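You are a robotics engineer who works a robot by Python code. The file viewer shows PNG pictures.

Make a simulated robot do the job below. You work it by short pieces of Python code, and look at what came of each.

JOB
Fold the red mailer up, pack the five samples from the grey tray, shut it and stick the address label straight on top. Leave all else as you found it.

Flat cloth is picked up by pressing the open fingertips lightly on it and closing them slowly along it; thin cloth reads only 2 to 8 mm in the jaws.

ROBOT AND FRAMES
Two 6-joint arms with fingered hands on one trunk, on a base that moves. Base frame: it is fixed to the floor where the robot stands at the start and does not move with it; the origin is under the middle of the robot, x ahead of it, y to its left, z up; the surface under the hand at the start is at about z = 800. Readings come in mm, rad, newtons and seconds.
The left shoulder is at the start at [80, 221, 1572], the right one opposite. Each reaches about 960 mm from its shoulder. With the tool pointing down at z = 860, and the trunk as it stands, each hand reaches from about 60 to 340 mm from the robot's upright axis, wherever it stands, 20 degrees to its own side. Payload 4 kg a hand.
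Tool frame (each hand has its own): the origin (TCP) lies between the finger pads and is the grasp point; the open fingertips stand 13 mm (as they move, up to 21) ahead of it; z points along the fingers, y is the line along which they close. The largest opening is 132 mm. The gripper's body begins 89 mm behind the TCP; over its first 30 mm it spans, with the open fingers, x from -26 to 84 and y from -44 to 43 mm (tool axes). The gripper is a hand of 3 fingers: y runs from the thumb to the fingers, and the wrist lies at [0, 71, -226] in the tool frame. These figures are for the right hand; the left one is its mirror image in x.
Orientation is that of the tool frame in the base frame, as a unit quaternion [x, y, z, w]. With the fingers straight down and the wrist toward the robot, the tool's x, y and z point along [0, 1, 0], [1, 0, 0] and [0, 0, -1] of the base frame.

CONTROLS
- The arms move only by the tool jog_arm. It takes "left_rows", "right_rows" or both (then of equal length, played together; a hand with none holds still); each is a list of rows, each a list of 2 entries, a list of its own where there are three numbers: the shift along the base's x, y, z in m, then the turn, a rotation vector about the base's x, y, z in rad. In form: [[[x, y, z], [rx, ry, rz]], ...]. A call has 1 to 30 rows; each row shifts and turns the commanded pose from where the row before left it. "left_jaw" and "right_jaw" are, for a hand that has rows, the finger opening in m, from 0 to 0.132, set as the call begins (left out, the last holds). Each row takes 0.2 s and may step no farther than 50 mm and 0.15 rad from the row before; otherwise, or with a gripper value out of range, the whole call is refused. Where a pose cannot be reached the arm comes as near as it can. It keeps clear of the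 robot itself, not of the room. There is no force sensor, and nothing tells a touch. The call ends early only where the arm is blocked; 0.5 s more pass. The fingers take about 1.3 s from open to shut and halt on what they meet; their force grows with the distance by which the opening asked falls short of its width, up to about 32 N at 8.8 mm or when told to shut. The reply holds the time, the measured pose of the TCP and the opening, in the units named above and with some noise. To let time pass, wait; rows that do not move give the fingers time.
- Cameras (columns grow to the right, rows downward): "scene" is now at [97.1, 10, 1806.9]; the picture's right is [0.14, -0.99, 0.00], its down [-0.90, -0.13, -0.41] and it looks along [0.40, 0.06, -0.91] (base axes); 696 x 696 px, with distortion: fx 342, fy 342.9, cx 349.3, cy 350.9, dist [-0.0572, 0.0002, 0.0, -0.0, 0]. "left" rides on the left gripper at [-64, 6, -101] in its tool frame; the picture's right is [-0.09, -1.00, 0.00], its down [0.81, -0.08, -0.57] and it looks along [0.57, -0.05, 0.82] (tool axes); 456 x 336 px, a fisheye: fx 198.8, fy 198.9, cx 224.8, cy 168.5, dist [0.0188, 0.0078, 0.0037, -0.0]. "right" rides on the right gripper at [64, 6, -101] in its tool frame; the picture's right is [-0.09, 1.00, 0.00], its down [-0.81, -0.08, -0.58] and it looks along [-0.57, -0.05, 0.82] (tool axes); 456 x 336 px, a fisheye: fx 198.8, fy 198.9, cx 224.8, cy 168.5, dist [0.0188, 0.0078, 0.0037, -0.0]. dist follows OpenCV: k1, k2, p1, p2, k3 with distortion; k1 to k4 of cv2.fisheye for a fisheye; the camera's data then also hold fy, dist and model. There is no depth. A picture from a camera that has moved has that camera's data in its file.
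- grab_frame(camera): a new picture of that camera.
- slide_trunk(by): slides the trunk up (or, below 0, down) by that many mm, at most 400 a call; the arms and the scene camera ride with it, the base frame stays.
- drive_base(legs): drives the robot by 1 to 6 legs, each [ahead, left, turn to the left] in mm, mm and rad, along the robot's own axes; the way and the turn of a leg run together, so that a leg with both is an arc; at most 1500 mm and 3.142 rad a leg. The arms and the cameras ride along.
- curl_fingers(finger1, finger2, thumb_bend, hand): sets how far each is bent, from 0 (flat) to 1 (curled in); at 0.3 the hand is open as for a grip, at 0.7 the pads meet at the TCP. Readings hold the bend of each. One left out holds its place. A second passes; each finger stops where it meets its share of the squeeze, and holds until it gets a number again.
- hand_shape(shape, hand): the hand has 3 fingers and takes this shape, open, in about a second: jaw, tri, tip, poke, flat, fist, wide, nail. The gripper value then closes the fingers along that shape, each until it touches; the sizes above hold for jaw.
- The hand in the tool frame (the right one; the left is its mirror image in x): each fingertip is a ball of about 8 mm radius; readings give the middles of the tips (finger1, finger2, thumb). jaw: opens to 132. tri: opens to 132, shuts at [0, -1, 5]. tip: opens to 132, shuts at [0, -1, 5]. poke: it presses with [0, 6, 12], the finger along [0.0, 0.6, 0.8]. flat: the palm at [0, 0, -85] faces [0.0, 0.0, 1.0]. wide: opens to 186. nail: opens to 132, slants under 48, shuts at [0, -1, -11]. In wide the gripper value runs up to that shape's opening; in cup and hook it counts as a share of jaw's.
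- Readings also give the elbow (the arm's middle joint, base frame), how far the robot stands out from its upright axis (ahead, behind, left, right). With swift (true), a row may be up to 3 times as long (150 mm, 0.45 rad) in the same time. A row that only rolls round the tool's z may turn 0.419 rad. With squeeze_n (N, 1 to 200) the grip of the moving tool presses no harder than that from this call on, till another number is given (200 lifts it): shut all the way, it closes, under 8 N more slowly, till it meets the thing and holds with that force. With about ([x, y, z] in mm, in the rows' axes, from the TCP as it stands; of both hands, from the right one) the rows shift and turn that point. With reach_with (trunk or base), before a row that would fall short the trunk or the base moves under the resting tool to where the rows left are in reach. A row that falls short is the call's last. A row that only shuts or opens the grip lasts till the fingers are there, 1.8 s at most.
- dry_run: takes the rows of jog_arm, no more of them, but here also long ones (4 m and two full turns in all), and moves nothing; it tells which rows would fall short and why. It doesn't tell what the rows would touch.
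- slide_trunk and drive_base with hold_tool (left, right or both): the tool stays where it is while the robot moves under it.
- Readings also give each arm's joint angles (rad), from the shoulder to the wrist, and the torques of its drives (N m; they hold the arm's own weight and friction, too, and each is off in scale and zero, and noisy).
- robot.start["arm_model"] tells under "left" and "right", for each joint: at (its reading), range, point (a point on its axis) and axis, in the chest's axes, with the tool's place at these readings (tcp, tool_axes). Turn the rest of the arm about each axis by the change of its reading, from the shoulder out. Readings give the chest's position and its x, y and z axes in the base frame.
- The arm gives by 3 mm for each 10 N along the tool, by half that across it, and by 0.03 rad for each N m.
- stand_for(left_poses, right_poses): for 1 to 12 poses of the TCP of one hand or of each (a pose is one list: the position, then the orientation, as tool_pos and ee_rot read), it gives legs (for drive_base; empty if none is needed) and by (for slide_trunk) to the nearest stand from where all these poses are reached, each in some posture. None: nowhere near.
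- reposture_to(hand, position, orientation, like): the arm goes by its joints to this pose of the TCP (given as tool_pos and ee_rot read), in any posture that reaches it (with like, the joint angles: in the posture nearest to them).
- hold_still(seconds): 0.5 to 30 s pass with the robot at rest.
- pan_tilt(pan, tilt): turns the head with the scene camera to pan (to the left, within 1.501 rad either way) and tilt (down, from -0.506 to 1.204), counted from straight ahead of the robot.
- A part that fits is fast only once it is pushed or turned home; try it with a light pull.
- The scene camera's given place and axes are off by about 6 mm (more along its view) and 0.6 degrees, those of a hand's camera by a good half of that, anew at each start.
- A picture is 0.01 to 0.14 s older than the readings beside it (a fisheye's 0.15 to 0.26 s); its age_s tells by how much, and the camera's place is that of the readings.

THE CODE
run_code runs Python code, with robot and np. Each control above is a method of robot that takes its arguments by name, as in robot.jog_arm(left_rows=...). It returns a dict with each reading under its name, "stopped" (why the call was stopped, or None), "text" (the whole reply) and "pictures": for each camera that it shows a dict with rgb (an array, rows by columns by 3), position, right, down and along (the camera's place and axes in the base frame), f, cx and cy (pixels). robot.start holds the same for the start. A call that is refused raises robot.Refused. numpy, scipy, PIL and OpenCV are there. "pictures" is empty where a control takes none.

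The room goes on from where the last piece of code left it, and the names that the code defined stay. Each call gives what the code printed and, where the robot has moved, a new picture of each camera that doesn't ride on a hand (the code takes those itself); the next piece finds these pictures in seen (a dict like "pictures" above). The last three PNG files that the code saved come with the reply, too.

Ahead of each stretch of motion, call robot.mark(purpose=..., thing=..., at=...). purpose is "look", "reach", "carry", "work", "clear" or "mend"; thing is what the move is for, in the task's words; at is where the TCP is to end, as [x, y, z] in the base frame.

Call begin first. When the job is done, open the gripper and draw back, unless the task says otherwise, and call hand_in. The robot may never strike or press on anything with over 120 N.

Request:
begin()

```text
The code runs in /workdir/runs/start0.
clock: 0.0
left_tool_pos: [443.2, 592.4, 970.8]
left_ee_rot: [0.707, 0.707, 0.0, 0.0]
left_gripper_width: 132.1
left_shape: jaw
left_bend: [0.3, 0.3, 0.3]
left_fingertips: [[-12.3, 74.3, 5.1], [11.1, 75.2, 5.0], [-0.4, -75.0, 4.1]]
left_joint angles: [0.714, 0.565, 0.0, 0.89, -0.473, -1.976, -0.785]
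left_joint torques: [1.09, 17.15, 1.15, 5.28, -0.45, -0.39, -0.05]
left_elbow: [258.4, 373.7, 1275.4]
right_tool_pos: [601.9, -332.4, 971.4]
right_ee_rot: [0.708, 0.706, -0.001, -0.001]
right_gripper_width: 131.9
right_shape: jaw
right_bend: [0.3, 0.3, 0.3]
right_fingertips: [[12.2, 74.3, 5.0], [-12.5, 74.0, 5.5], [-0.5, -75.5, 4.4]]
right_joint angles: [0.188, 0.719, 0.0, 0.618, -0.133, -2.021, -0.202]
right_joint torques: [0.99, 27.45, 0.67, 8.07, 0.03, -0.53, 0.08]
right_elbow: [350.2, -276.1, 1316.3]
trunk travel left (down, up): [-825.0, 15.0]
robot x, y, heading: [1.1, 1.3, -0.004]
stands out: [733.0, 290.0, 649.0, 378.0]
chest position: [4.7, 0.8, 1573.9]
chest axes: [[1.0, 0.0, -0.0031], [0.0, 1.0, -0.0007], [0.0031, 0.0007, 1.0]]
head pan, tilt: [0.141, 1.148]
at 0 s; pictures: scene
```

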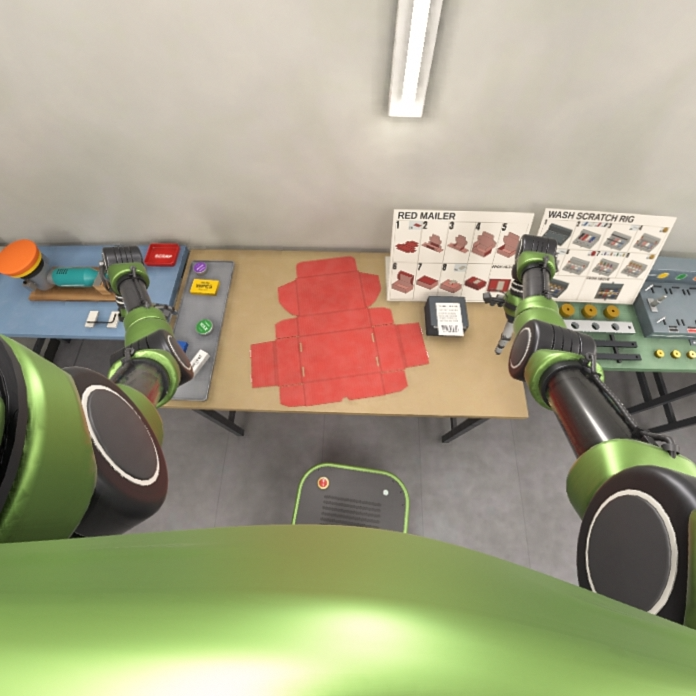

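```python
import cv2, json, time
from PIL import Image
print(robot.start.keys())
print(robot.start['arm_model'])
p=robot.start['pictures']['scene']
print({k:v for k,v in p.items() if k!='rgb'})
def save(a,name): Image.fromarray(a).save(name)
def crop(p,x0,y0,x1,y1,s,name):
    a=p['rgb'] if isinstance(p,dict) else p
    b=cv2.resize(a[y0:y1,x0:x1],None,fx=s,fy=s,interpolation=cv2.INTER_CUBIC); save(b,name); return b
crop(p,380,200,545,345,7,'a.png')
crop(p,160,240,450,420,4,'b.png')
l=robot.grab_frame(camera='left'); r=robot.grab_frame(camera='right')
print(l.keys(), l['text'])
L=l['pictures']['left']; R=r['pictures']['right']
save(cv2.resize(np.hstack([L['rgb'],R['rgb']]),None,fx=2,fy=2,interpolation=cv2.INTER_CUBIC),'c.png')
print({k:v for k,v in L.items() if k!='rgb'})
```

```text
dict_keys(['stopped', 'text', 'clock', 'left_tool_pos', 'left_ee_rot', 'left_gripper_width', 'left_shape', 'left_bend', 'left_fingertips', 'left_joint angles', 'left_joint torques', 'left_elbow', 'right_tool_pos', 'right_ee_rot', 'right_gripper_width', 'right_shape', 'right_bend', 'right_fingertips', 'right_joint angles', 'right_joint torques', 'right_elbow', 'trunk travel left (down, up)', 'robot x, y, heading', 'stands out', 'chest position', 'chest axes', 'head pan, tilt', 'pictures', 'arm_model'])
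{'left': {'at': [0.71384, 0.56496, 0.0, 0.89064, -0.47368, -1.97501, -0.78522], 'range': [[-1.8675, 1.8675], [-1.15192, 2.16421], [0.0, 0.0], [0.03491, 2.56563], [-2.86234, 2.86234], [-2.00713, 2.00713], [-3.00197, 3.00197]], 'point': [[74.8, 219.7, 104.1], [75.1, 219.7, 0.5], [120.9, 259.2, -94.3], [252.0, 372.4, -295.2], [331.0, 440.7, -345.2], [505.7, 592.0, -371.3], [461.0, 592.0, -425.2]], 'axis': [[-0.0031, -0.0007, 1.0], [0.6547, -0.7559, 0.0015], [0.0, 0.0, 0.0], [0.6547, -0.7559, 0.0015], [-0.7512, -0.6504, 0.1122], [0.5443, -0.7067, -0.452], [0.6387, -0.0002, 0.7695]], 'slides': [False, False, False, False, False, False, False], 'tcp': [436.2, 592.1, -597.3], 'tool_axes': [[-0.0004, 1.0, 0.0006], [1.0, 0.0004, 0.0053], [0.0053, 0.0006, -1.0]]}, 'right': {'at': [0.18797, 0.71942, 0.0, 0.61802, -0.13352, -2.02127, -0.20333], 'range': [[-1.8675, 1.8675], [-1.15192, 2.16421], [0.0, 0.0], [0.03491, 2.56563], [-2.86234, 2.86234], [-2.00713, 2.00713], [-3.00197, 3.00197]], 'point': [[74.8, -222.0, 103.8], [75.1, -221.9, 0.2], [148.2, -235.7, -84.2], [346.7, -273.2, -256.0], [442.8, -291.4, -318.0], [665.3, -333.7, -371.1], [620.6, -333.6, -425.0]], 'axis': [[0.0031, 0.0007, -1.0], [-0.1868, -0.9824, -0.0013], [0.0, 0.0, 0.0], [-0.1868, -0.9824, -0.0013], [0.9565, -0.1816, -0.2284], [-0.1554, -0.9795, 0.1283], [-0.6389, 0.0006, -0.7693]], 'slides': [False, False, False, False, False, False, False], 'tcp': [595.7, -333.5, -597.1], 'tool_axes': [[0.0, 1.0, 0.0007], [1.0, 0.0, 0.0051], [0.0051, 0.0007, -1.0]]}}
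{'position': array([  97.1,   10. , 1806.9]), 'right': array([ 1.409e-01, -9.900e-01,  2.000e-04]), 'down': array([-0.904 , -0.1288, -0.4076]), 'along': array([ 0.4036,  0.0572, -0.9132]), 'f': 342.0, 'cx': 349.3, 'cy': 350.9, 'fy': 342.9, 'dist': array([-0.0572,  0.0002,  0.    , -0.    ,  0.    ]), 'model': 'radial', 'age_s': 0.027}
dict_keys(['stopped', 'text', 'taken', 'pictures']) taken
{'position': array([ 448.5,  529.3, 1071.6]), 'right': array([-9.958e-01, -9.230e-02,  9.000e-04]), 'down': array([-0.0751,  0.8142,  0.5757]), 'along': array([-0.0539,  0.5733, -0.8176]), 'f': 198.8, 'cx': 224.8, 'cy': 168.5, 'fy': 198.9, 'dist': array([ 0.0188,  0.0078,  0.0037, -0.    ]), 'model': 'fisheye', 'age_s': 0.24}
at 0 s; pictures: a.png, b.png, c.png
```

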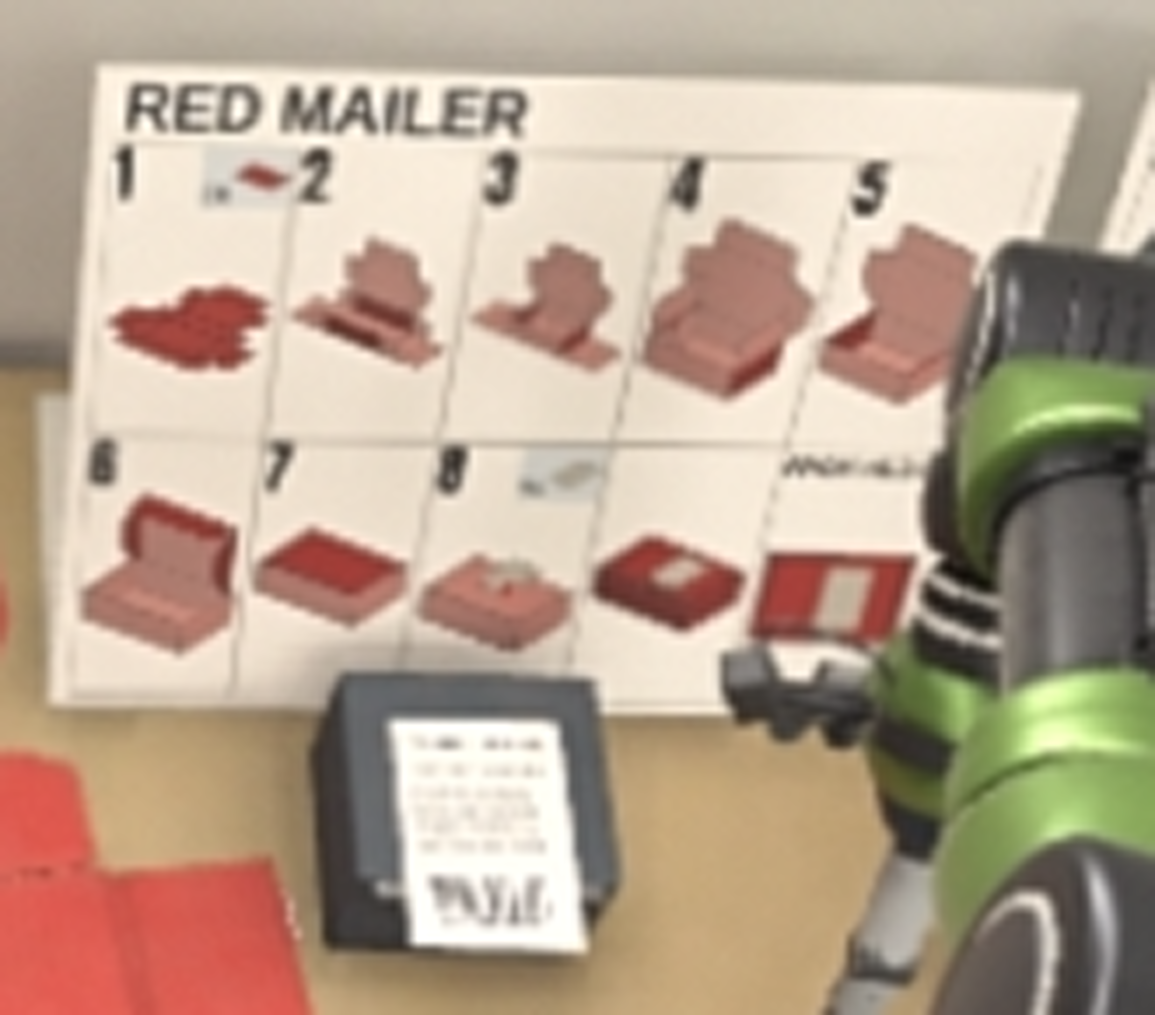

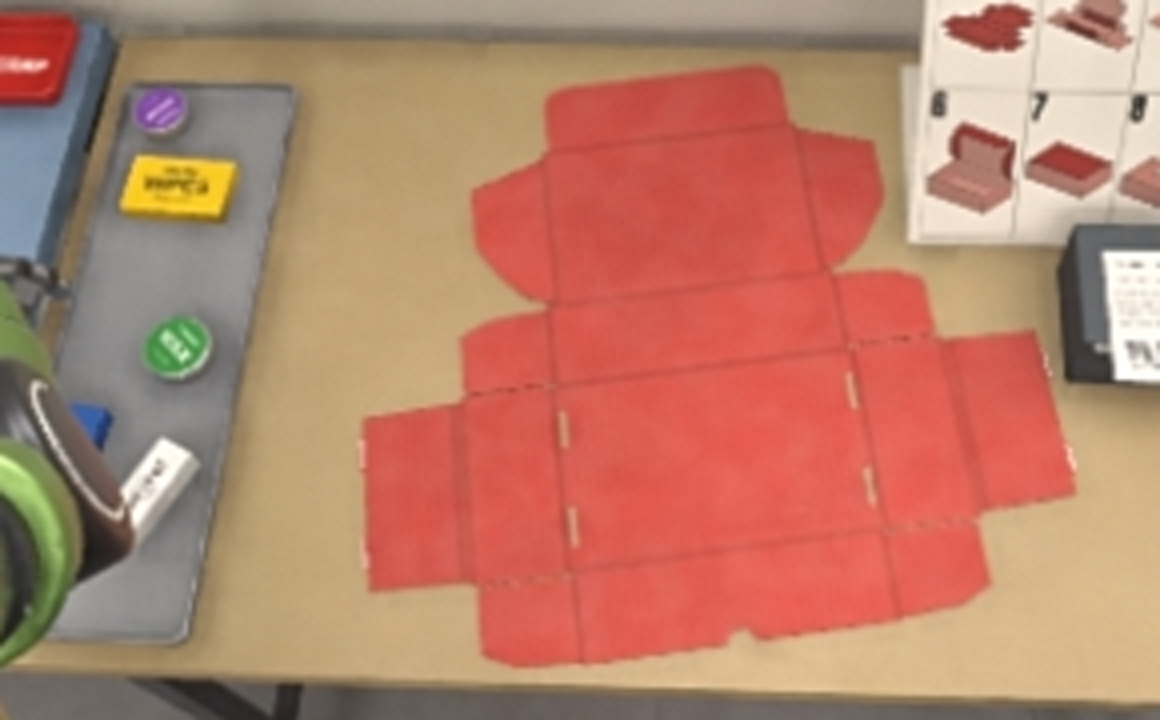

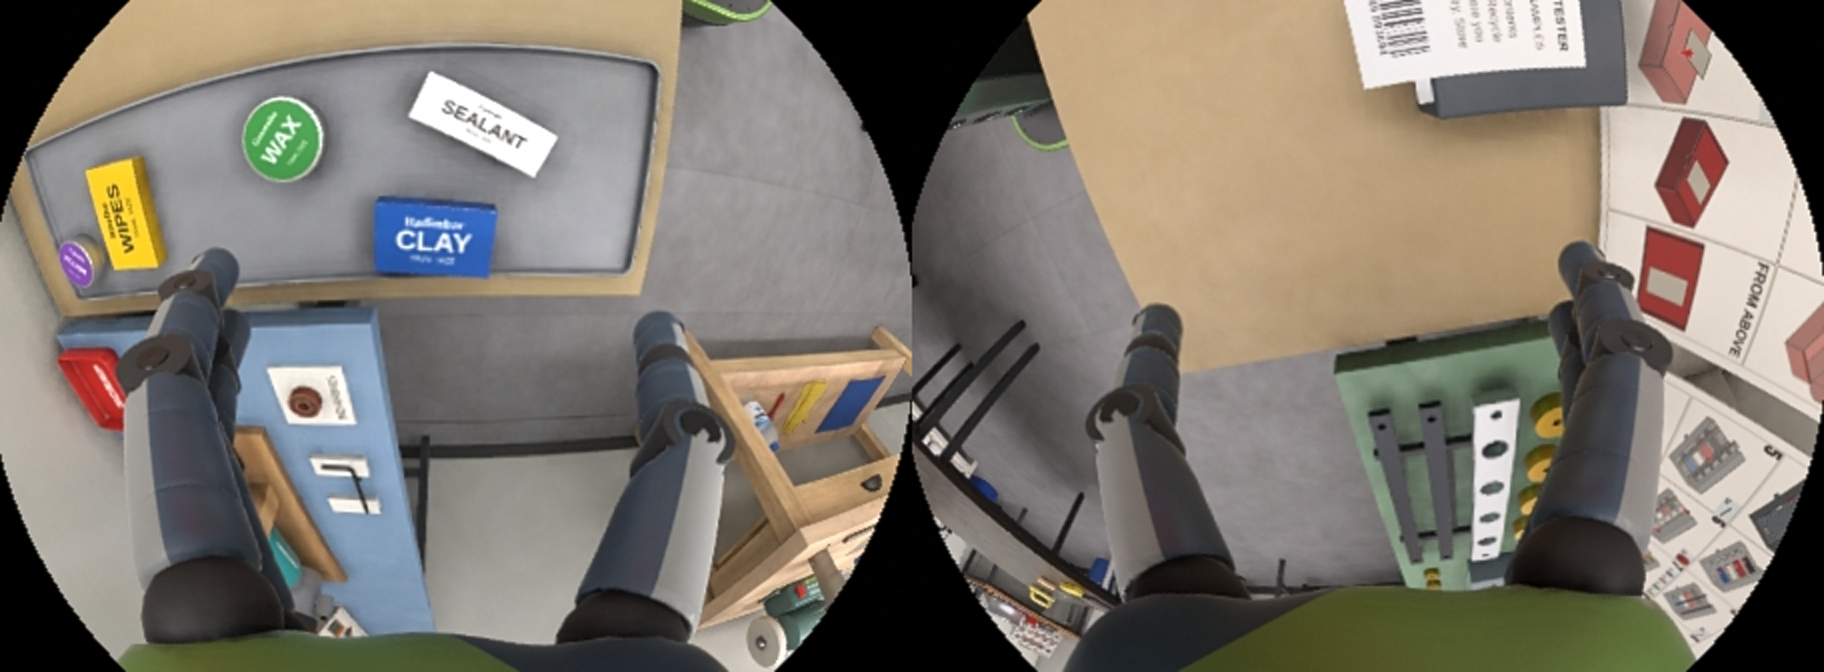

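```python
from scipy.spatial.transform import Rotation as Rot
def grab(cam,n=1):
    ps=[robot.grab_frame(camera=cam)['pictures'][cam] for _ in range(n)]
    p=dict(ps[-1]); 
    p['rgb']=np.mean([q['rgb'].astype(float) for q in ps],0).round().astype(np.uint8)
    p['position']=np.mean([q['position'] for q in ps],0)
    return p
def camR(p): return np.array([p['right'],p['down'],p['along']],float)
def proj(p,P):
    P=np.asarray(P,float); c=(P-p['position'])@camR(p).T
    d=p['dist']
    if p['model']=='fisheye':
        r=np.hypot(c[...,0],c[...,1]); th=np.arctan2(r,c[...,2])
        td=th*(1+d[0]*th**2+d[1]*th**4+d[2]*th**6+d[3]*th**8)
        s=td/np.maximum(r,1e-9); x=c[...,0]*s; y=c[...,1]*s
    else:
        x=c[...,0]/c[...,2]; y=c[...,1]/c[...,2]; r2=x*x+y*y
        k=1+d[0]*r2+d[1]*r2*r2; x=x*k; y=y*k
    return np.stack([p['f']*x+p['cx'],p['fy']*y+p['cy']],-1)
def ray(p,uv):
    uv=np.asarray(uv,float); x=(uv[...,0]-p['cx'])/p['f']; y=(uv[...,1]-p['cy'])/p['fy']; d=p['dist']
    rd=np.hypot(x,y)
    if p['model']=='fisheye':
        th=rd.copy()
        for _ in range(30): th=rd/(1+d[0]*th**2+d[1]*th**4+d[2]*th**6+d[3]*th**8)
        s=np.sin(th)/np.maximum(rd,1e-9); c=np.stack([x*s,y*s,np.cos(th)],-1)
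    else:
        r=rd.copy()
        for _ in range(30): r=rd/(1+d[0]*r**2+d[1]*r**4)
        s=r/np.maximum(rd,1e-9); c=np.stack([x*s,y*s,np.ones_like(x)],-1)
    v=c@camR(p); return v/np.linalg.norm(v,axis=-1,keepdims=True)
def onz(p,uv,z):
    v=ray(p,uv); t=(z-p['position'][2])/v[...,2]
    return p['position']+v*t[...,None]
def tri(obs):
    A=np.zeros((3,3)); b=np.zeros(3)
    for p,uv in obs:
        v=ray(p,uv); M=np.eye(3)-np.outer(v,v); A+=M; b+=M@p['position']
    X=np.linalg.solve(A,b)
    return X,[np.round(proj(p,X)-np.array(uv),1) for p,uv in obs]
def ortho(p,x0,x1,y0,y1,z,s=2,grid=50,name=None):
    xs=x1-np.arange(int((x1-x0)*s))/s; ys=y1-np.arange(int((y1-y0)*s))/s
    X,Y=np.meshgrid(xs,ys,indexing='ij'); uv=proj(p,np.stack([X,Y,np.full_like(X,z)],-1)).astype(np.float32)
    im=cv2.remap(p['rgb'],uv[...,0],uv[...,1],cv2.INTER_CUBIC)
    if grid:
        for x in range(int(np.ceil(x0/grid))*grid,int(x1),grid):
            r=int((x1-x)*s); cv2.line(im,(0,r),(12,r),(0,0,255),1); cv2.putText(im,str(x),(14,r+4),0,0.4,(0,0,255),1)
            for y in range(int(np.ceil(y0/grid))*grid,int(y1),grid):
                cv2.circle(im,(int((y1-y)*s),r),1,(0,255,255),-1)
        for y in range(int(np.ceil(y0/grid))*grid,int(y1),grid):
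            c=int((y1-y)*s); cv2.line(im,(c,0),(c,12),(0,0,255),1); cv2.putText(im,str(y),(c-12,24),0,0.4,(0,0,255),1)
    if name: save(im,name)
    return im
np.set_printoptions(precision=2,suppress=True,linewidth=160)
S0=grab('scene',12); L0=grab('left',8); R0=grab('right',8)
ortho(S0,330,930,-200,440,800,2.2,name='a.png')
crop(S0,385,205,535,305,10,'b.png')
crop(R0,0,0,456,336,3,'c.png')
print(robot.start['text'])
```

```text
clock: 0.0
left_tool_pos: [443.2, 592.4, 970.8]
left_ee_rot: [0.707, 0.707, 0.0, 0.0]
left_gripper_width: 132.1
left_shape: jaw
left_bend: [0.3, 0.3, 0.3]
left_fingertips: [[-12.3, 74.3, 5.1], [11.1, 75.2, 5.0], [-0.4, -75.0, 4.1]]
left_joint angles: [0.714, 0.565, 0.0, 0.89, -0.473, -1.976, -0.785]
left_joint torques: [1.09, 17.15, 1.15, 5.28, -0.45, -0.39, -0.05]
left_elbow: [258.4, 373.7, 1275.4]
right_tool_pos: [601.9, -332.4, 971.4]
right_ee_rot: [0.708, 0.706, -0.001, -0.001]
right_gripper_width: 131.9
right_shape: jaw
right_bend: [0.3, 0.3, 0.3]
right_fingertips: [[12.2, 74.3, 5.0], [-12.5, 74.0, 5.5], [-0.5, -75.5, 4.4]]
right_joint angles: [0.188, 0.719, 0.0, 0.618, -0.133, -2.021, -0.202]
right_joint torques: [0.99, 27.45, 0.67, 8.07, 0.03, -0.53, 0.08]
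right_elbow: [350.2, -276.1, 1316.3]
trunk travel left (down, up): [-825.0, 15.0]
robot x, y, heading: [1.1, 1.3, -0.004]
stands out: [733.0, 290.0, 649.0, 378.0]
chest position: [4.7, 0.8, 1573.9]
chest axes: [[1.0, 0.0, -0.0031], [0.0, 1.0, -0.0007], [0.0031, 0.0007, 1.0]]
head pan, tilt: [0.141, 1.148]
at 0 s; pictures: a.png, b.png, c.png
```

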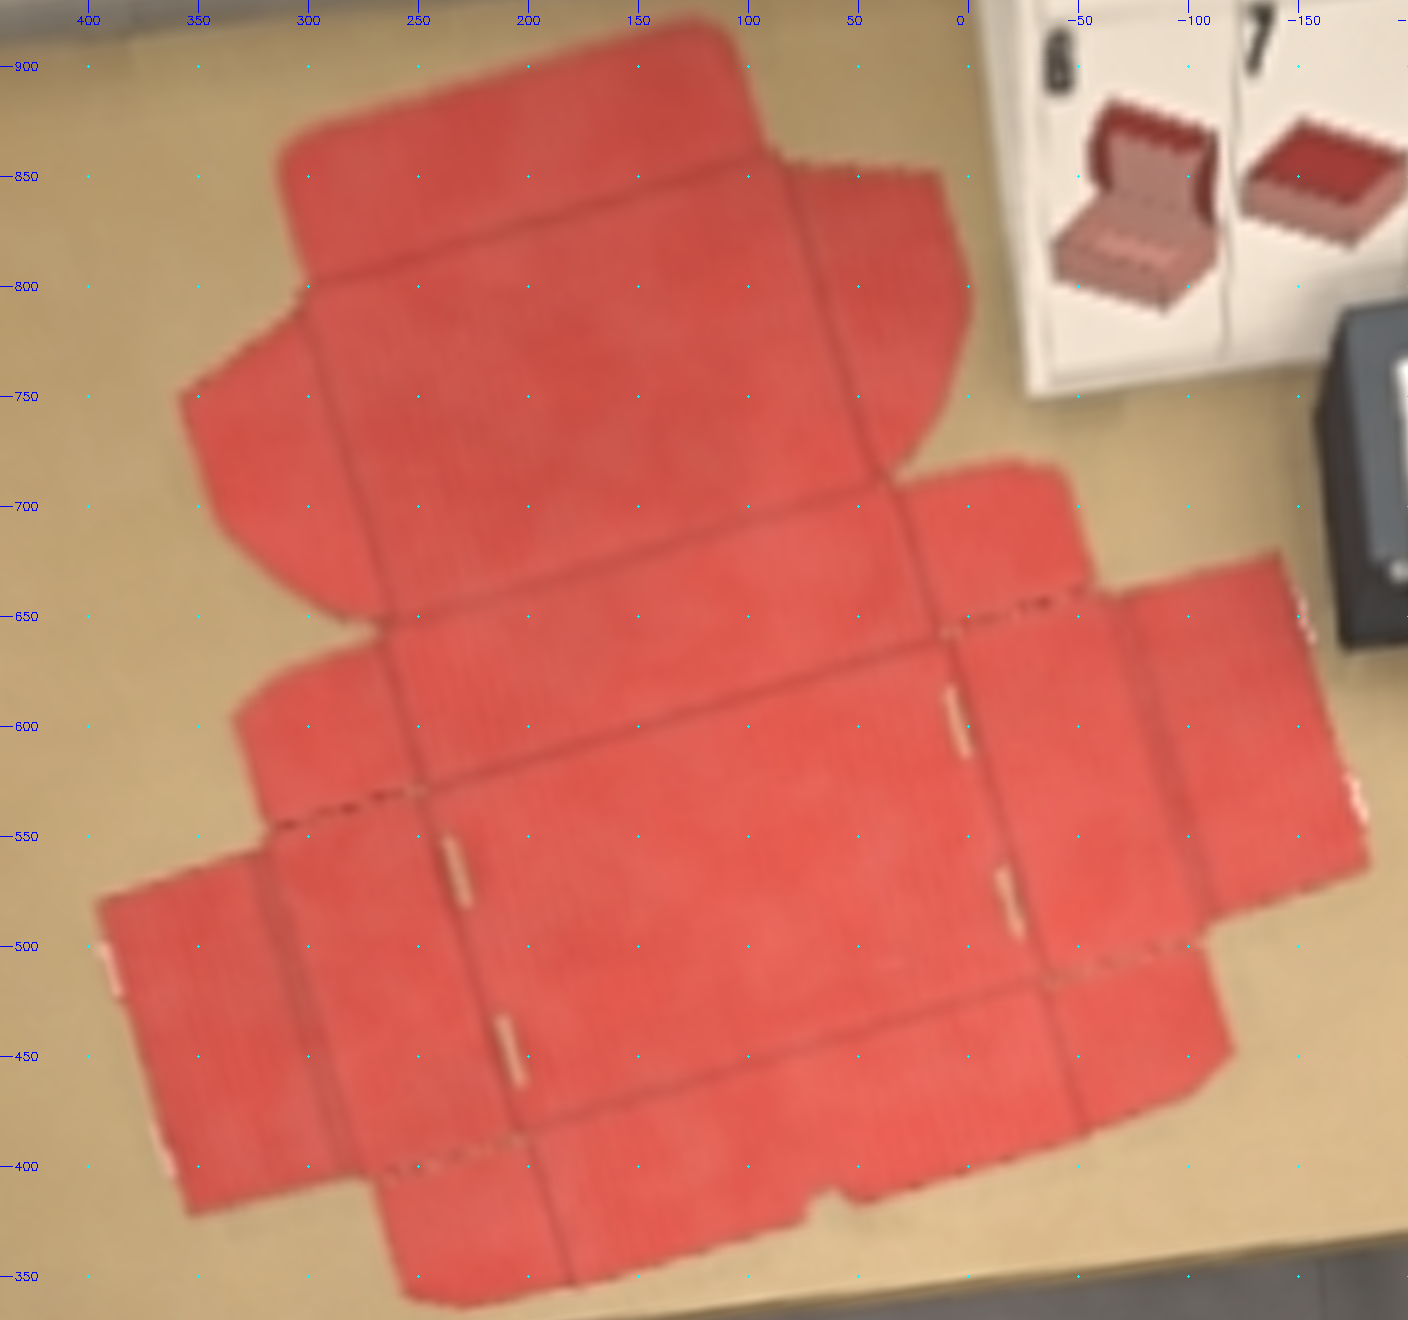

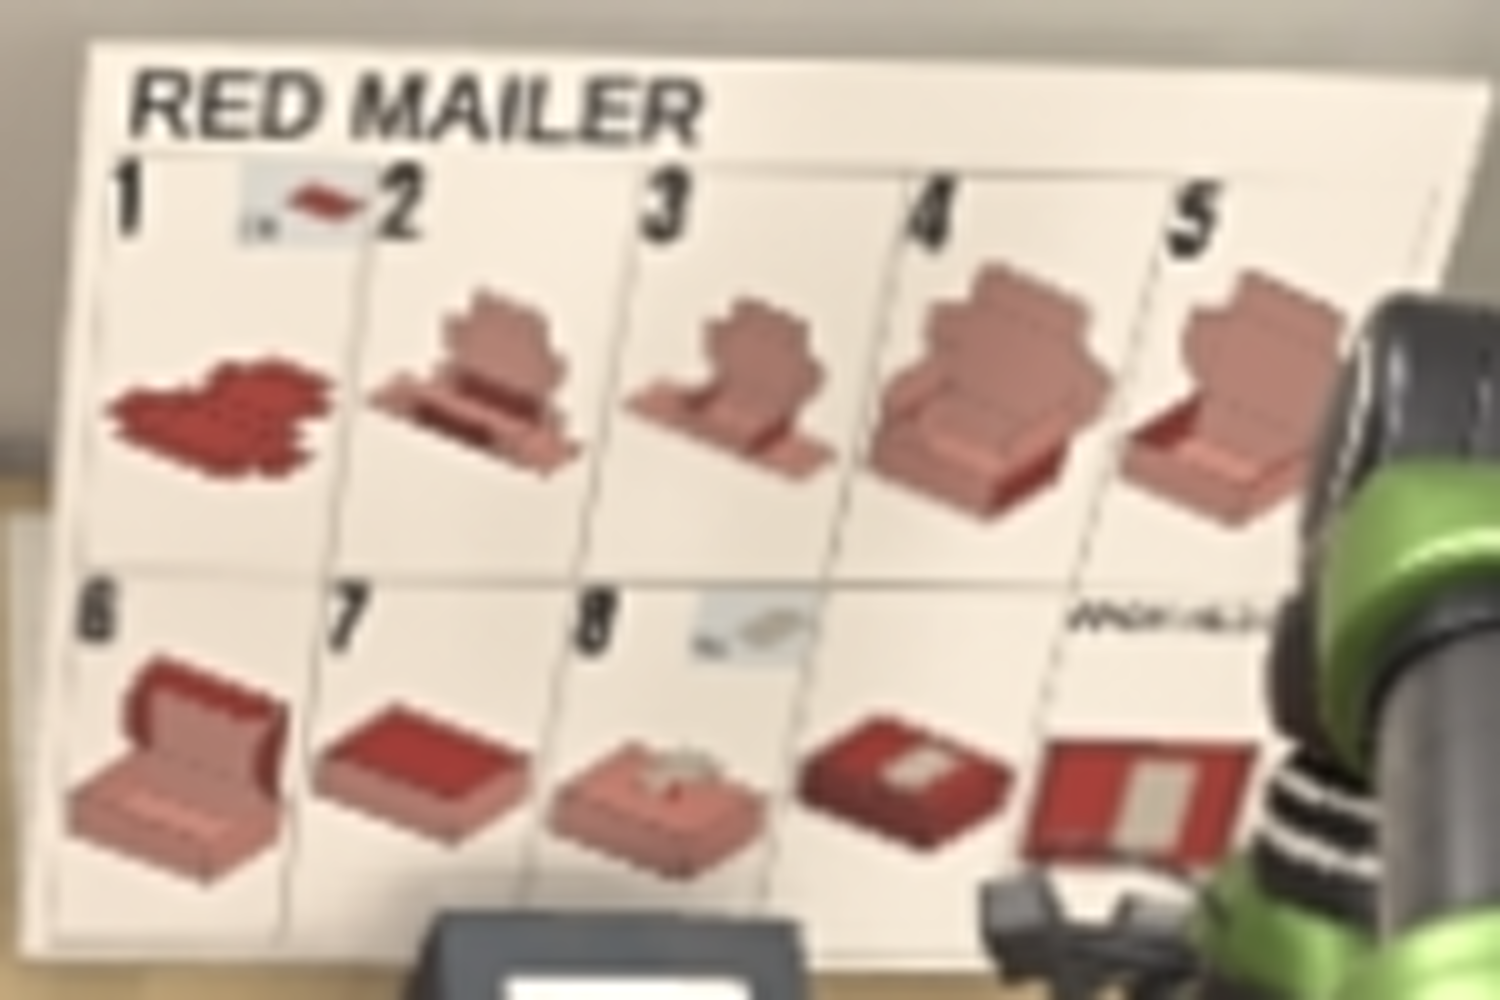

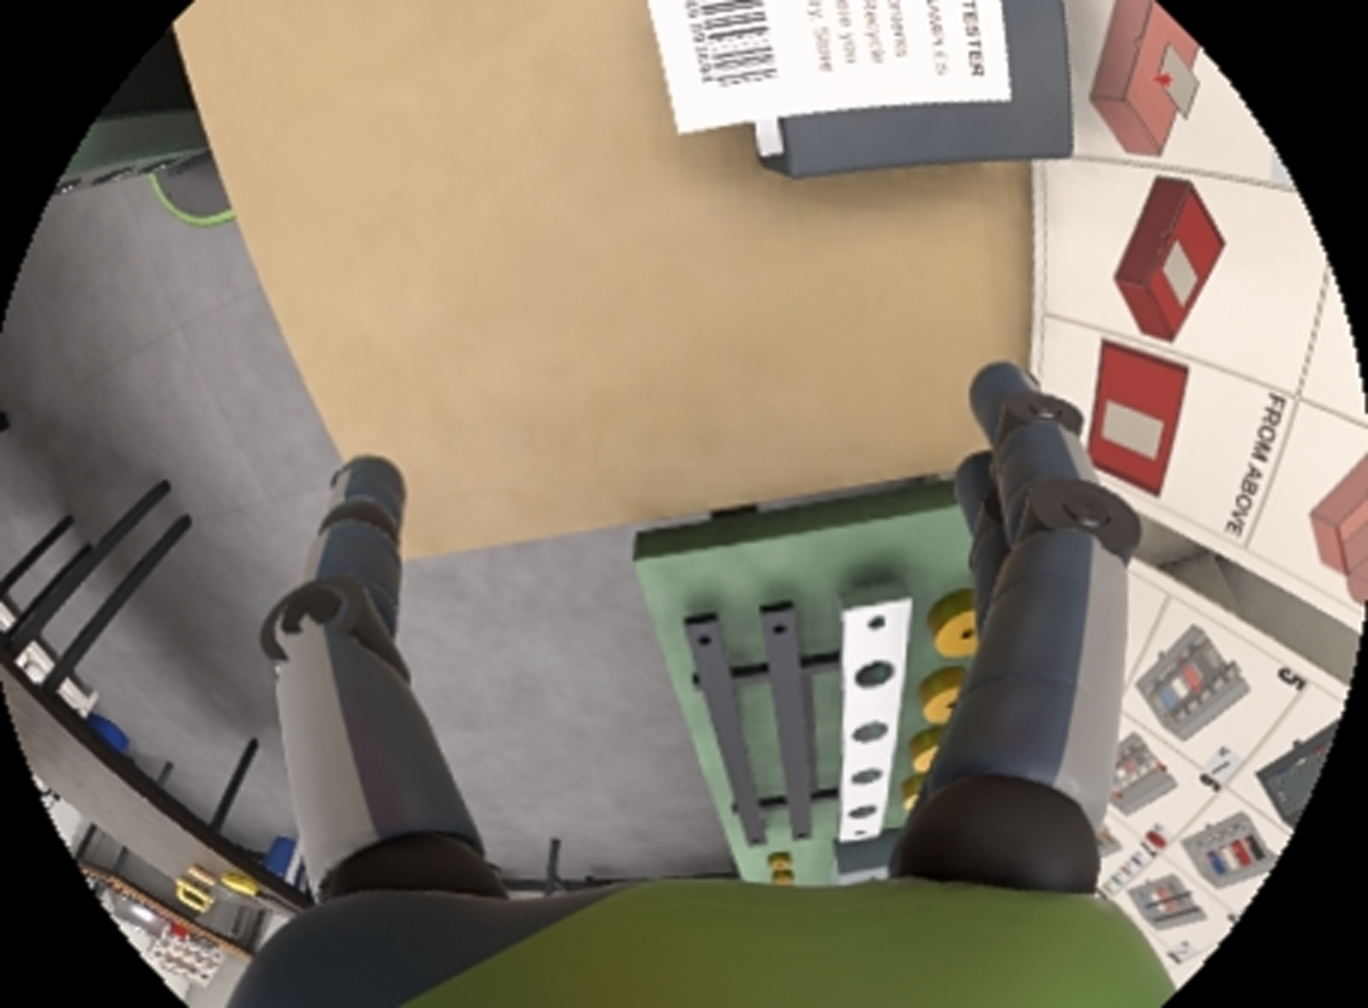

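```python
from scipy.optimize import least_squares
AM=robot.start['arm_model']
def rotm(ax,a):
    ax=np.asarray(ax,float); ax=ax/np.linalg.norm(ax); K=np.array([[0,-ax[2],ax[1]],[ax[2],0,-ax[0]],[-ax[1],ax[0],0]])
    return np.eye(3)+np.sin(a)*K+(1-np.cos(a))*K@K
JI=[0,1,3,4,5,6]
def fk_chest(h,q,full=False):
    m=AM[h]; R=np.eye(3); t=np.zeros(3); pts=[]; axs=[]
    for i in JI:
        pt=np.array(m['point'][i]); ax=np.array(m['axis'][i]); ax=ax/np.linalg.norm(ax)
        pts.append(R@pt+t); axs.append(R@ax)
        Ri=rotm(ax,q[i]-m['at'][i]); t=t+R@(pt-Ri@pt); R=R@Ri
    P=R@np.array(m['tcp'])+t; T=R@np.array(m['tool_axes']).T
    return (P,T,np.array(pts),np.array(axs)) if full else (P,T)
st=robot.start
for h in ['left','right']:
    P,T=fk_chest(h,st[h+'_joint angles']); C=np.array(st['chest axes']).T
    print(C@P+st['chest position'],st[h+'_tool_pos']); print(C@T)
    m=AM[h]; Tm=np.array(m['tool_axes']).T
    for i in [4,5,6]: print(i,Tm.T@(np.array(m['point'][i])-m['tcp']),Tm.T@np.array(m['axis'][i]))
def ik(h,P,T,q0,chest,it=60):
    cp,C=chest; Pc=C.T@(np.asarray(P)-cp); Tc=C.T@T; q=np.array(q0,float); rg=np.array(AM[h]['range'])
    for k in range(it):
        p,R,pts,axs=fk_chest(h,q,True)
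        e=np.r_[Pc-p,300*Rot.from_matrix(Tc@R.T).as_rotvec()]
        if np.linalg.norm(e)<0.2: break
        J=np.vstack([np.cross(axs,p-pts).T,300*axs.T])
        dq=np.linalg.solve(J.T@J+25*np.eye(6),J.T@e); dq*=min(1,0.4/np.abs(dq).max())
        q[JI]+=dq; q=np.clip(q,rg[:,0],rg[:,1])
    return q,np.linalg.norm(e)
# table height by stereo: tray corners etc.
crop(L0,0,0,456,200,3.4,'a.png')
crop(S0,150,245,250,415,7,'b.png')
crop(S0,415,285,540,425,8,'c.png')
```

```text
[438.8  592.17 974.69] [443.2, 592.4, 970.8]
[[-0.  1.  0.]
 [ 1.  0. -0.]
 [-0.  0. -1.]]
4 [-151.21 -103.92 -252.75] [-0.65 -0.75 -0.12]
5 [   0.01   70.7  -225.63] [-0.71  0.54  0.45]
6 [  -0.01   25.71 -171.97] [ 0.    0.64 -0.77]
[ 598.37 -333.1   974.93] [601.9, -332.4, 971.4]
[[ 0.  1.  0.]
 [ 1. -0. -0.]
 [-0.  0. -1.]]
4 [  42.3  -151.48 -279.85] [-0.18  0.96  0.23]
5 [  -0.04   70.75 -225.65] [-0.98 -0.15 -0.13]
6 [   0.02   25.78 -171.97] [ 0.   -0.64  0.77]
at 0 s; pictures: a.png, b.png, c.png
```

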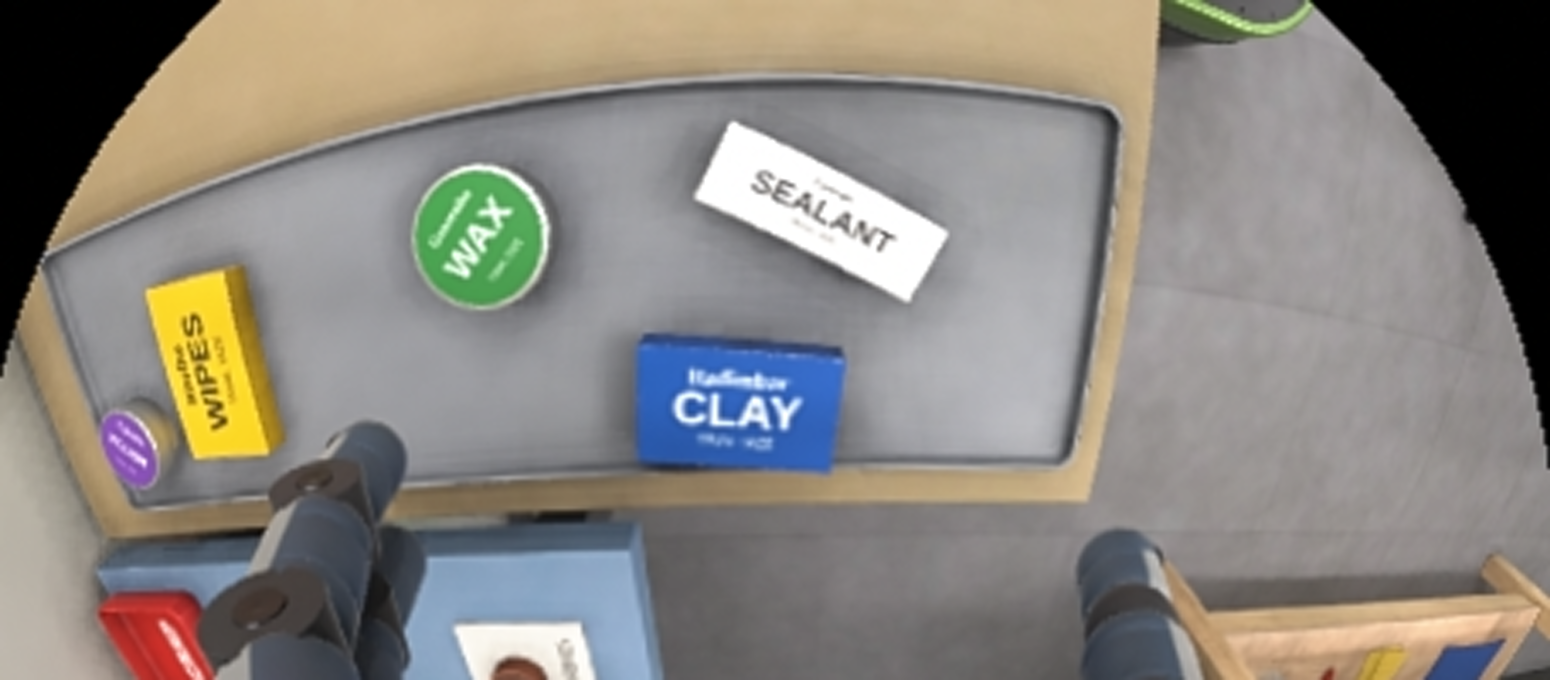

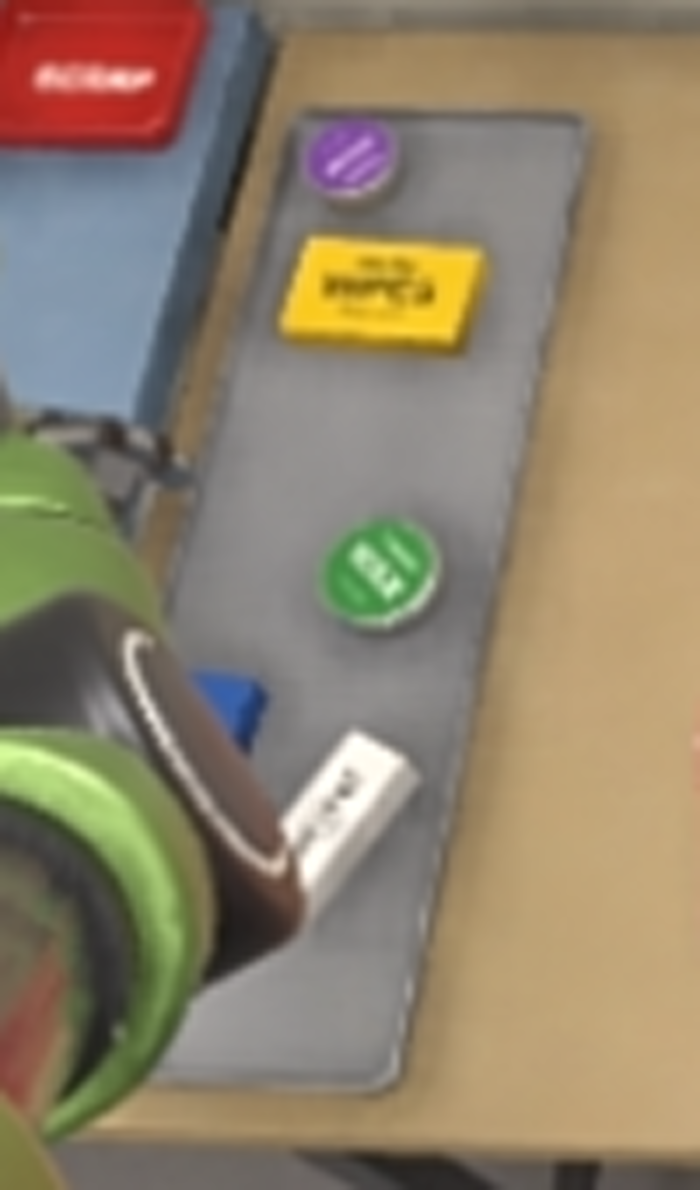

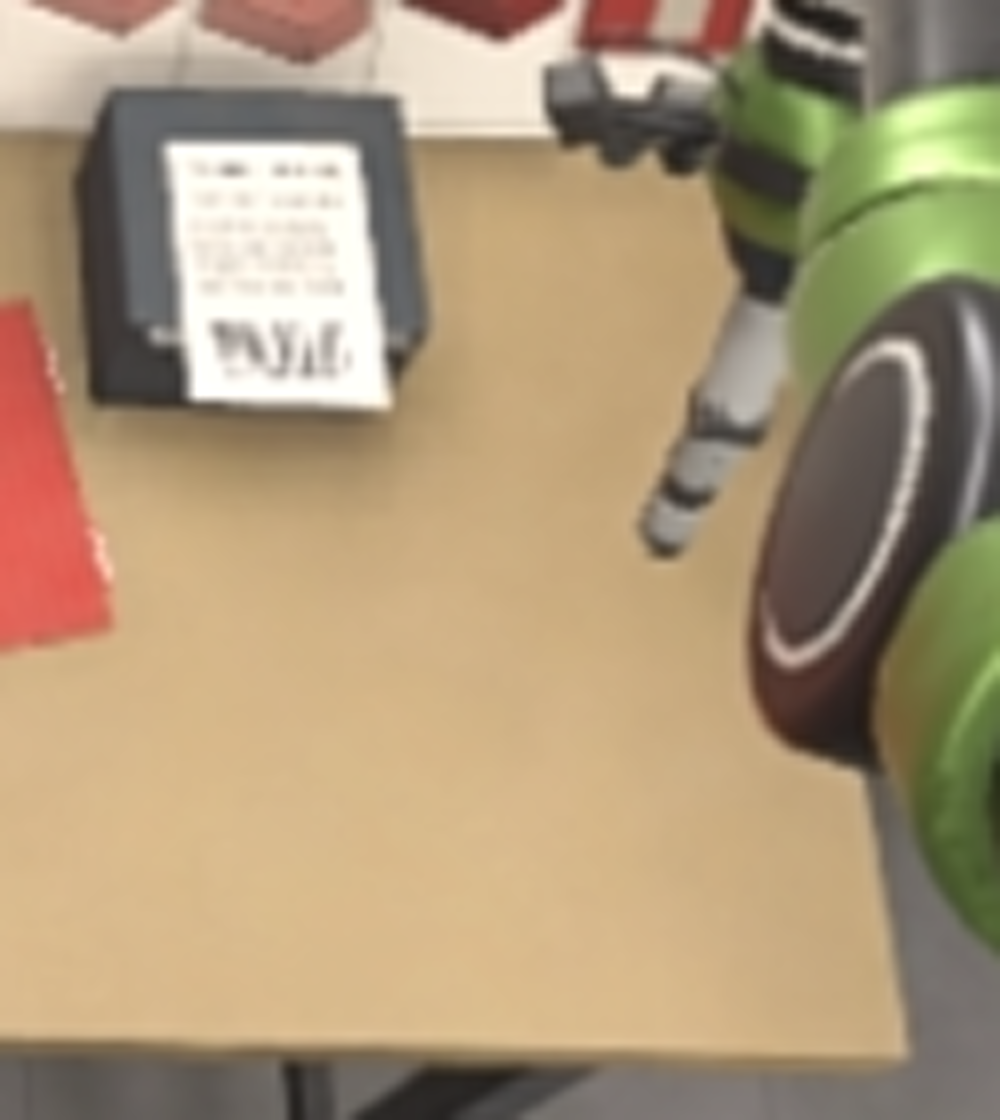

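```python
def cp(x0,y0,s): return lambda c,r:(x0+(c+.5)/s-.5,y0+(r+.5)/s-.5)
fl=cp(0,0,3.4); fs=cp(150,245,7); fs2=cp(415,285,8); fr=cp(0,0,3)
for n,a,b in [('wax',(482,237),(379,570)),('purple',(130,446),(351,157)),('wipes FR',(146,289),(487,246)),('wipes FL',(192,457),(307,236)),('wipes NL',(267,453),(278,334)),('wipes NR',(222,267),(466,345)),('seal',(695,195),(353,730)),('tray NR',(1112,108),(396,1084)),('tray FR',(45,262),(585,117))]:
    print(n,*tri([(L0,fl(*a)),(S0,fs(*b))]))
for n,a,b in [('label NR',(679,133),(392,408)),('label FR',(1011,99),(358,146)),('prn FR',(1073,155),(400,96))]:
    print(n,*tri([(R0,fr(*a)),(S0,fs2(*b))]))
print('table',onz(S0,np.array([(528,417),(240,409),(160,406),(190,249),(385,253)]),800))
print('table L',onz(L0,np.array([fl(1088,498),fl(1155,50),fl(108,538)]),800))
print('table R',onz(R0,np.array([fr(176,22),fr(335,460),fr(410,558),fr(630,520)]),800))
print('base front',onz(S0,np.array([(352,465),(300,480),(405,490)]),300))
print('card',onz(S0,np.array([(387,301),(520,302),(386,256)]),800))
```

```text
wax [554.58 562.26 816.62] [array([-1., -0.]), array([-0.1,  0.4])]
purple [786.55 654.47 816.87] [array([-0.,  0.]), array([0.1, 0. ])]
wipes FR [747.63 571.39 808.88] [array([ 0.2, -0.2]), array([-0.1, -0.1])]
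wipes FL [735.32 660.44 817.81] [array([-0., -0.]), array([ 0., -0.])]
wipes NL [675.15 654.27 821.71] [array([ 0.4, -0.8]), array([-0.3, -0.3])]
wipes NR [690.46 565.54 808.13] [array([ 1. , -0.9]), array([-0.3, -0.5])]
seal [471.72 545.08 822.59] [array([-0.2, -0.1]), array([-0.,  0.])]
tray NR [318.03 483.92 803.28] [array([-0.4, -0.7]), array([-0.3,  0.2])]
tray FR [837.09 547.17 803.86] [array([ 0.1, -0.2]), array([-0. , -0.1])]
label NR [ 607.74 -267.51  879.89] [array([-1.1,  2.4]), array([-0.7, -0.4])]
label FR [ 712.97 -252.9   890.77] [array([ 1.7, -0.3]), array([0.1, 0.5])]
prn FR [ 737.77 -268.77  891.51] [array([2.1, 0.3]), array([-0.1,  0.7])]
table [[ 402.35 -491.94  800.  ]
 [ 305.97  372.69  800.  ]
 [ 277.75  621.36  800.  ]
 [ 875.09  731.21  800.  ]
 [ 954.38   -2.3   800.  ]]
table L [[277.4  659.85 800.  ]
 [301.14 454.38 800.  ]
 [870.55 730.65 800.  ]]
table R [[ 372.53 -145.19  800.  ]
 [ 393.15 -405.91  800.  ]
 [ 416.85 -482.25  800.  ]
 [ 563.15 -464.85  800.  ]]
base front [[ 243.48   18.9   300.  ]
 [ 152.81  224.88  300.  ]
 [ 175.14 -211.35  300.  ]]
card [[ 746.9   -29.35  800.  ]
 [ 811.64 -492.55  800.  ]
 [ 940.93   -7.31  800.  ]]
at 0 s; pictures: none, as the robot has not moved
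```

```python
def Rz(d): return rotm([0,0,1],np.radians(d))
def Ry(d): return rotm([0,1,0],np.radians(d))
def Rx(d): return rotm([1,0,0],np.radians(d))
T0=np.array([[0,1,0],[1,0,0],[0,0,-1.]]).T
def ori(yaw,pitch=0,roll=0):
    # yaw: heading of tool y; pitch>0: fingers point toward +y side (thumb is the low one); roll about heading
    return Rz(yaw)@Rx(roll)@Ry(-pitch)@T0
def ik_all(h,P,T,chest):
    # analytic-ish: several seeds
    out=[]
    for s5 in (-2.2,-1,0,1,2.2):
        for s6 in (-1.2,1.2):
            for s7 in (-2,0,2):
                q0=np.array([0,0.4,0,1.2,s5,s6,s7]); q,e=ik(h,P,T,q0,chest,30)
                if e<1 and not any(np.abs(q-o).max()<0.1 for o in out): out.append(q)
    return out
def wrist_sol(h,P,T,chest):
    cpos,C=chest; Pc=C.T@(np.asarray(P,float)-cpos); Tc=C.T@T
    W=Pc+Tc@np.array([0,70.7,-225.6]); rg=np.array(AM[h]['range'])
    q=np.array([0,0.4,0,1.2,0,0,0.])
    for k in range(40):
        p,R,pts,axs=fk_chest(h,q,True); e=W-pts[4]
        if np.linalg.norm(e)<0.1: break
        J=np.cross(axs[:3],pts[4]-pts[:3]).T; dq=np.linalg.solve(J.T@J+10*np.eye(3),J.T@e); dq*=min(1,.4/np.abs(dq).max())
        q[[0,1,3]]+=dq; q=np.clip(q,rg[:,0],rg[:,1])
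    if np.linalg.norm(e)>1: return []
    p,R,pts,axs=fk_chest(h,q,True)   # wrist at zeros
    a5,a6,a7=axs[3:6]; D=Tc@R.T
    B=np.array([a5,a6-a5*(a5@a6),np.cross(a5,a6)]).T; B/=np.linalg.norm(B,axis=0)
    e=Rot.from_matrix(B.T@D@B).as_euler('XYX'); sg=np.sign(a5@a7); sols=[]
    for (a,b,c) in [(e[0],e[1],e[2]),(e[0]+np.pi,-e[1],e[2]+np.pi)]:
        w=lambda x:(x+np.pi)%(2*np.pi)-np.pi
        qq=q.copy(); qq[4:]=[w(a),b,w(c*sg)]; sols.append(qq)
    return sols
def inlim(h,q,m=0):
    rg=np.array(AM[h]['range']); return np.all(q[JI]>=rg[JI,0]+m) and np.all(q[JI]<=rg[JI,1]-m)
ch=(np.array(st['chest position']),np.array(st['chest axes']).T)
print(wrist_sol('right',np.array(st['right_tool_pos']),T0,ch),wrist_sol('left',np.array(st['left_tool_pos']),T0,ch))
for H in (1574,1480,1400,1320):
  for X in (400,500):
    ch=(np.array([5,0,H]),np.eye(3)); print('H',H,'X',X)
    for pitch in (-45,-20,0,20,45,70):
        s=''
        for yaw in range(-180,180,30):
            so=wrist_sol('right',[X,-80,820],ori(yaw,pitch),ch)
            s+=' %4d:'%yaw+('far' if not so else ('-' if inlim('right',so[1]) else ' ')+('+' if inlim('right',so[0]) else ' ')+' ')
        print('%4d'%pitch,s)
```

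```text
[array([0.19, 0.75, 0.  , 0.54, 3.01, 1.98, 2.95]), array([ 0.19,  0.75,  0.  ,  0.54, -0.13, -1.98, -0.19])] [array([0.71, 0.58, 0.  , 0.85, 2.67, 1.96, 2.37]), array([ 0.71,  0.58,  0.  ,  0.85, -0.47, -1.96, -0.77])]
H 1574 X 400
 -45  -180:-+  -150:-+  -120:-+   -90:far  -60:far  -30:far    0:far   30:far   60:far   90:far  120:far  150:-+ 
 -20  -180:-+  -150:-+  -120:-+   -90:-+   -60:-+   -30:far    0:far   30:far   60:far   90:-+   120:-+   150:-+ 
   0  -180:-+  -150:-   -120:-+   -90:-+   -60:-+   -30:-+     0:-     30:-     60:-+    90:-+   120:-+   150:-+ 
  20  -180:-   -150:    -120:-    -90:-+   -60:-+   -30:-+     0:-     30:-     60:-     90:-+   120:-+   150:-+ 
  45  -180:-   -150:    -120:-    -90:-    -60:-    -30:-      0:-     30:-     60:-     90:-    120:-    150:-  
  70  -180:far -150:far -120:far  -90:far  -60:-+   -30:-+     0:-+    30:-+    60:-+    90:-+   120:far  150:far
H 1574 X 500
 -45  -180:-+  -150:-+  -120:-+   -90:far  -60:far  -30:far    0:far   30:far   60:far   90:far  120:far  150:far
 -20  -180:-+  -150:-+  -120:-+   -90:-+   -60:far  -30:far    0:far   30:far   60:far   90:far  120:-+   150:-+ 
   0  -180:-+  -150:-+  -120:-+   -90:-+   -60:-+   -30:far    0:far   30:far   60:far   90:-+   120:-+   150:-+ 
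  20  -180:-   -150:-   -120:-+   -90:-+   -60:-+   -30:-      0:-     30:-     60:-     90:-+   120:-+   150:-+ 
  45  -180:far -150:far -120:far  -90:far  -60:-    -30:-      0:-     30:-     60:-     90:-    120:far  150:far
  70  -180:far -150:far -120:far  -90:far  -60:far  -30:-+     0:-+    30:-+    60:-+    90:far  120:far  150:far
H 1480 X 400
 -45  -180:-+  -150:-+  -120:-+   -90:-+   -60:     -30:far    0:far   30:far   60:far   90:far  120:-+   150:-+ 
 -20  -180:-+  -150:-+  -120:-+   -90:-+   -60:-+   -30:       0:      30:      60:      90:     120:-+   150:-+ 
   0  -180:-+  -150:-   -120:-+   -90:-+   -60:-+   -30:-+     0:      30:      60:      90:-+   120:-+   150:-+ 
  20  -180:-   -150:    -120:-    -90:-+   -60:-+   -30:-+     0:-     30:-     60:-     90:-+   120:-+   150:-+ 
  45  -180:-   -150:    -120:-    -90:-    -60:-    -30:-      0:-     30:-     60:-     90:-    120:-    150:-  
  70  -180:far -150:far -120:far  -90:-+   -60:-+   -30:-+     0:-+    30:-     60:-+    90:-+   120:-+   150:-+ 
H 1480 X 500
 -45  -180:-+  -150:-+  -120:-+   -90:-+   -60:far  -30:far    0:far   30:far   60:far   90:far  120:-+   150:-+ 
 -20  -180:-+  -150:-+  -120:-+   -90:-+   -60:-+   -30:far    0:far   30:far   60:far   90:-+   120:-+   150:-+ 
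   0  -180:-+  -150:-   -120:-+   -90:-+   -60:-+   -30:-+     0:      30:      60:-+    90:-+   120:-+   150:-+ 
  20  -180:-   -150:-   -120:-    -90:-+   -60:-+   -30:-      0:-     30:-     60:-     90:-+   120:-+   150:-  
  45  -180:-   -150:-   -120:-    -90:-    -60:-    -30:-      0:-     30:-     60:-     90:-    120:-    150:-  
  70  -180:far -150:far -120:far  -90:far  -60:-+   -30:-+     0:-+    30:-     60:-+    90:-+   120:far  150:far
H 1400 X 400
 -45  -180:-+  -150:-+  -120:-+   -90:-+   -60:     -30:       0:far   30:far   60:      90:     120:-+   150:-+ 
 -20  -180:-+  -150:-+  -120:-+   -90:-+   -60:     -30:       0:      30:      60:      90:     120:-+   150:-+ 
   0  -180:-+  -150:-   -120:-+   -90:-+   -60:-+   -30:       0:      30:      60:      90:     120:-+   150:-+ 
  20  -180:-   -150:    -120:-    -90:-+   -60:-+   -30:-+     0:      30:      60:      90:-+   120:-+   150:-  
  45  -180:-   -150:    -120:-    -90:-    -60:-    -30:-      0:-     30:-     60:-     90:-    120:-    150:-  
  70  -180:-   -150:    -120:-    -90:-+   -60:-+   -30:-+     0:-+    30:-     60:-+    90:-+   120:-+   150:-+ 
H 1400 X 500
 -45  -180:-+  -150:-+  -120:-+   -90:-+   -60:     -30:far    0:far   30:far   60:far   90:far  120:-+   150:-+ 
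 -20  -180:-+  -150:-+  -120:-+   -90:-+   -60:-+   -30:       0:      30:      60:      90:     120:-+   150:-+ 
   0  -180:-   -150:-   -120:-+   -90:-+   -60:-+   -30:       0:      30:      60:      90:-+   120:-+   150:-+ 
  20  -180:-   -150:-   -120:-    -90:-+   -60:-+   -30:-+     0:      30:      60:-     90:-+   120:-+   150:-  
  45  -180:-   -150:-   -120:-    -90:-    -60:-    -30:-      0:-     30:-     60:-     90:-    120:-    150:-  
  70  -180:far -150:far -120:far  -90:-+   -60:-+   -30:-+     0:-+    30:-     60:-+    90:-+   120:-+   150:far
H 1320 X 400
 -45  -180:-+  -150:-+  -120:-+   -90:-+   -60:     -30:       0:      30:      60:      90:     120:     150:-+ 
 -20  -180:-+  -150:-   -120:-+   -90:-+   -60:     -30:       0:      30:      60:      90:     120:-+   150:-+ 
   0  -180:-+  -150:    -120:-+   -90:-+   -60:     -30:       0:      30:      60:      90:     120:-+   150:-+ 
  20  -180:-   -150:    -120:-    -90:-+   -60:     -30:       0:      30:      60:      90:     120:-+   150:-+ 
  45  -180:-   -150:    -120:-    -90:-    -60:-    -30:-      0:-     30:-     60:-     90:-    120:-    150:-  
  70  -180:    -150:    -120:     -90:     -60:-+   -30:-+     0:-+    30:-     60:-+    90:-+   120:-+   150:   
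H 1320 X 500
 -45  -180:-+  -150:-+  -120:-+   -90:-+   -60:     -30:       0:far   30:far   60:far   90:     120:-+   150:-+ 
 -20  -180:-+  -150:-+  -120:-+   -90:-+   -60:     -30:       0:      30:      60:      90:     120:-+   150:-+ 
   0  -180:-   -150:-   -120:-+   -90:-+   -60:     -30:       0:      30:      60:      90:     120:-+   150:-+ 
  20  -180:-   -150:-   -120:-    -90:-+   -60:-+   -30:       0:      30:      60:      90:     120:-+   150:-  
  45  -180:-   -150:-   -120:-    -90:-    -60:-    -30:-      0:-     30:-     60:-     90:-    120:-    150:-  
  70  -180:-   -150:far -120:-    -90:-+   -60:-+   -30:-+     0:-     30:-     60:-+    90:-+   120:-+   150:-+
at 0 s; pictures: none, as the robot has not moved
```

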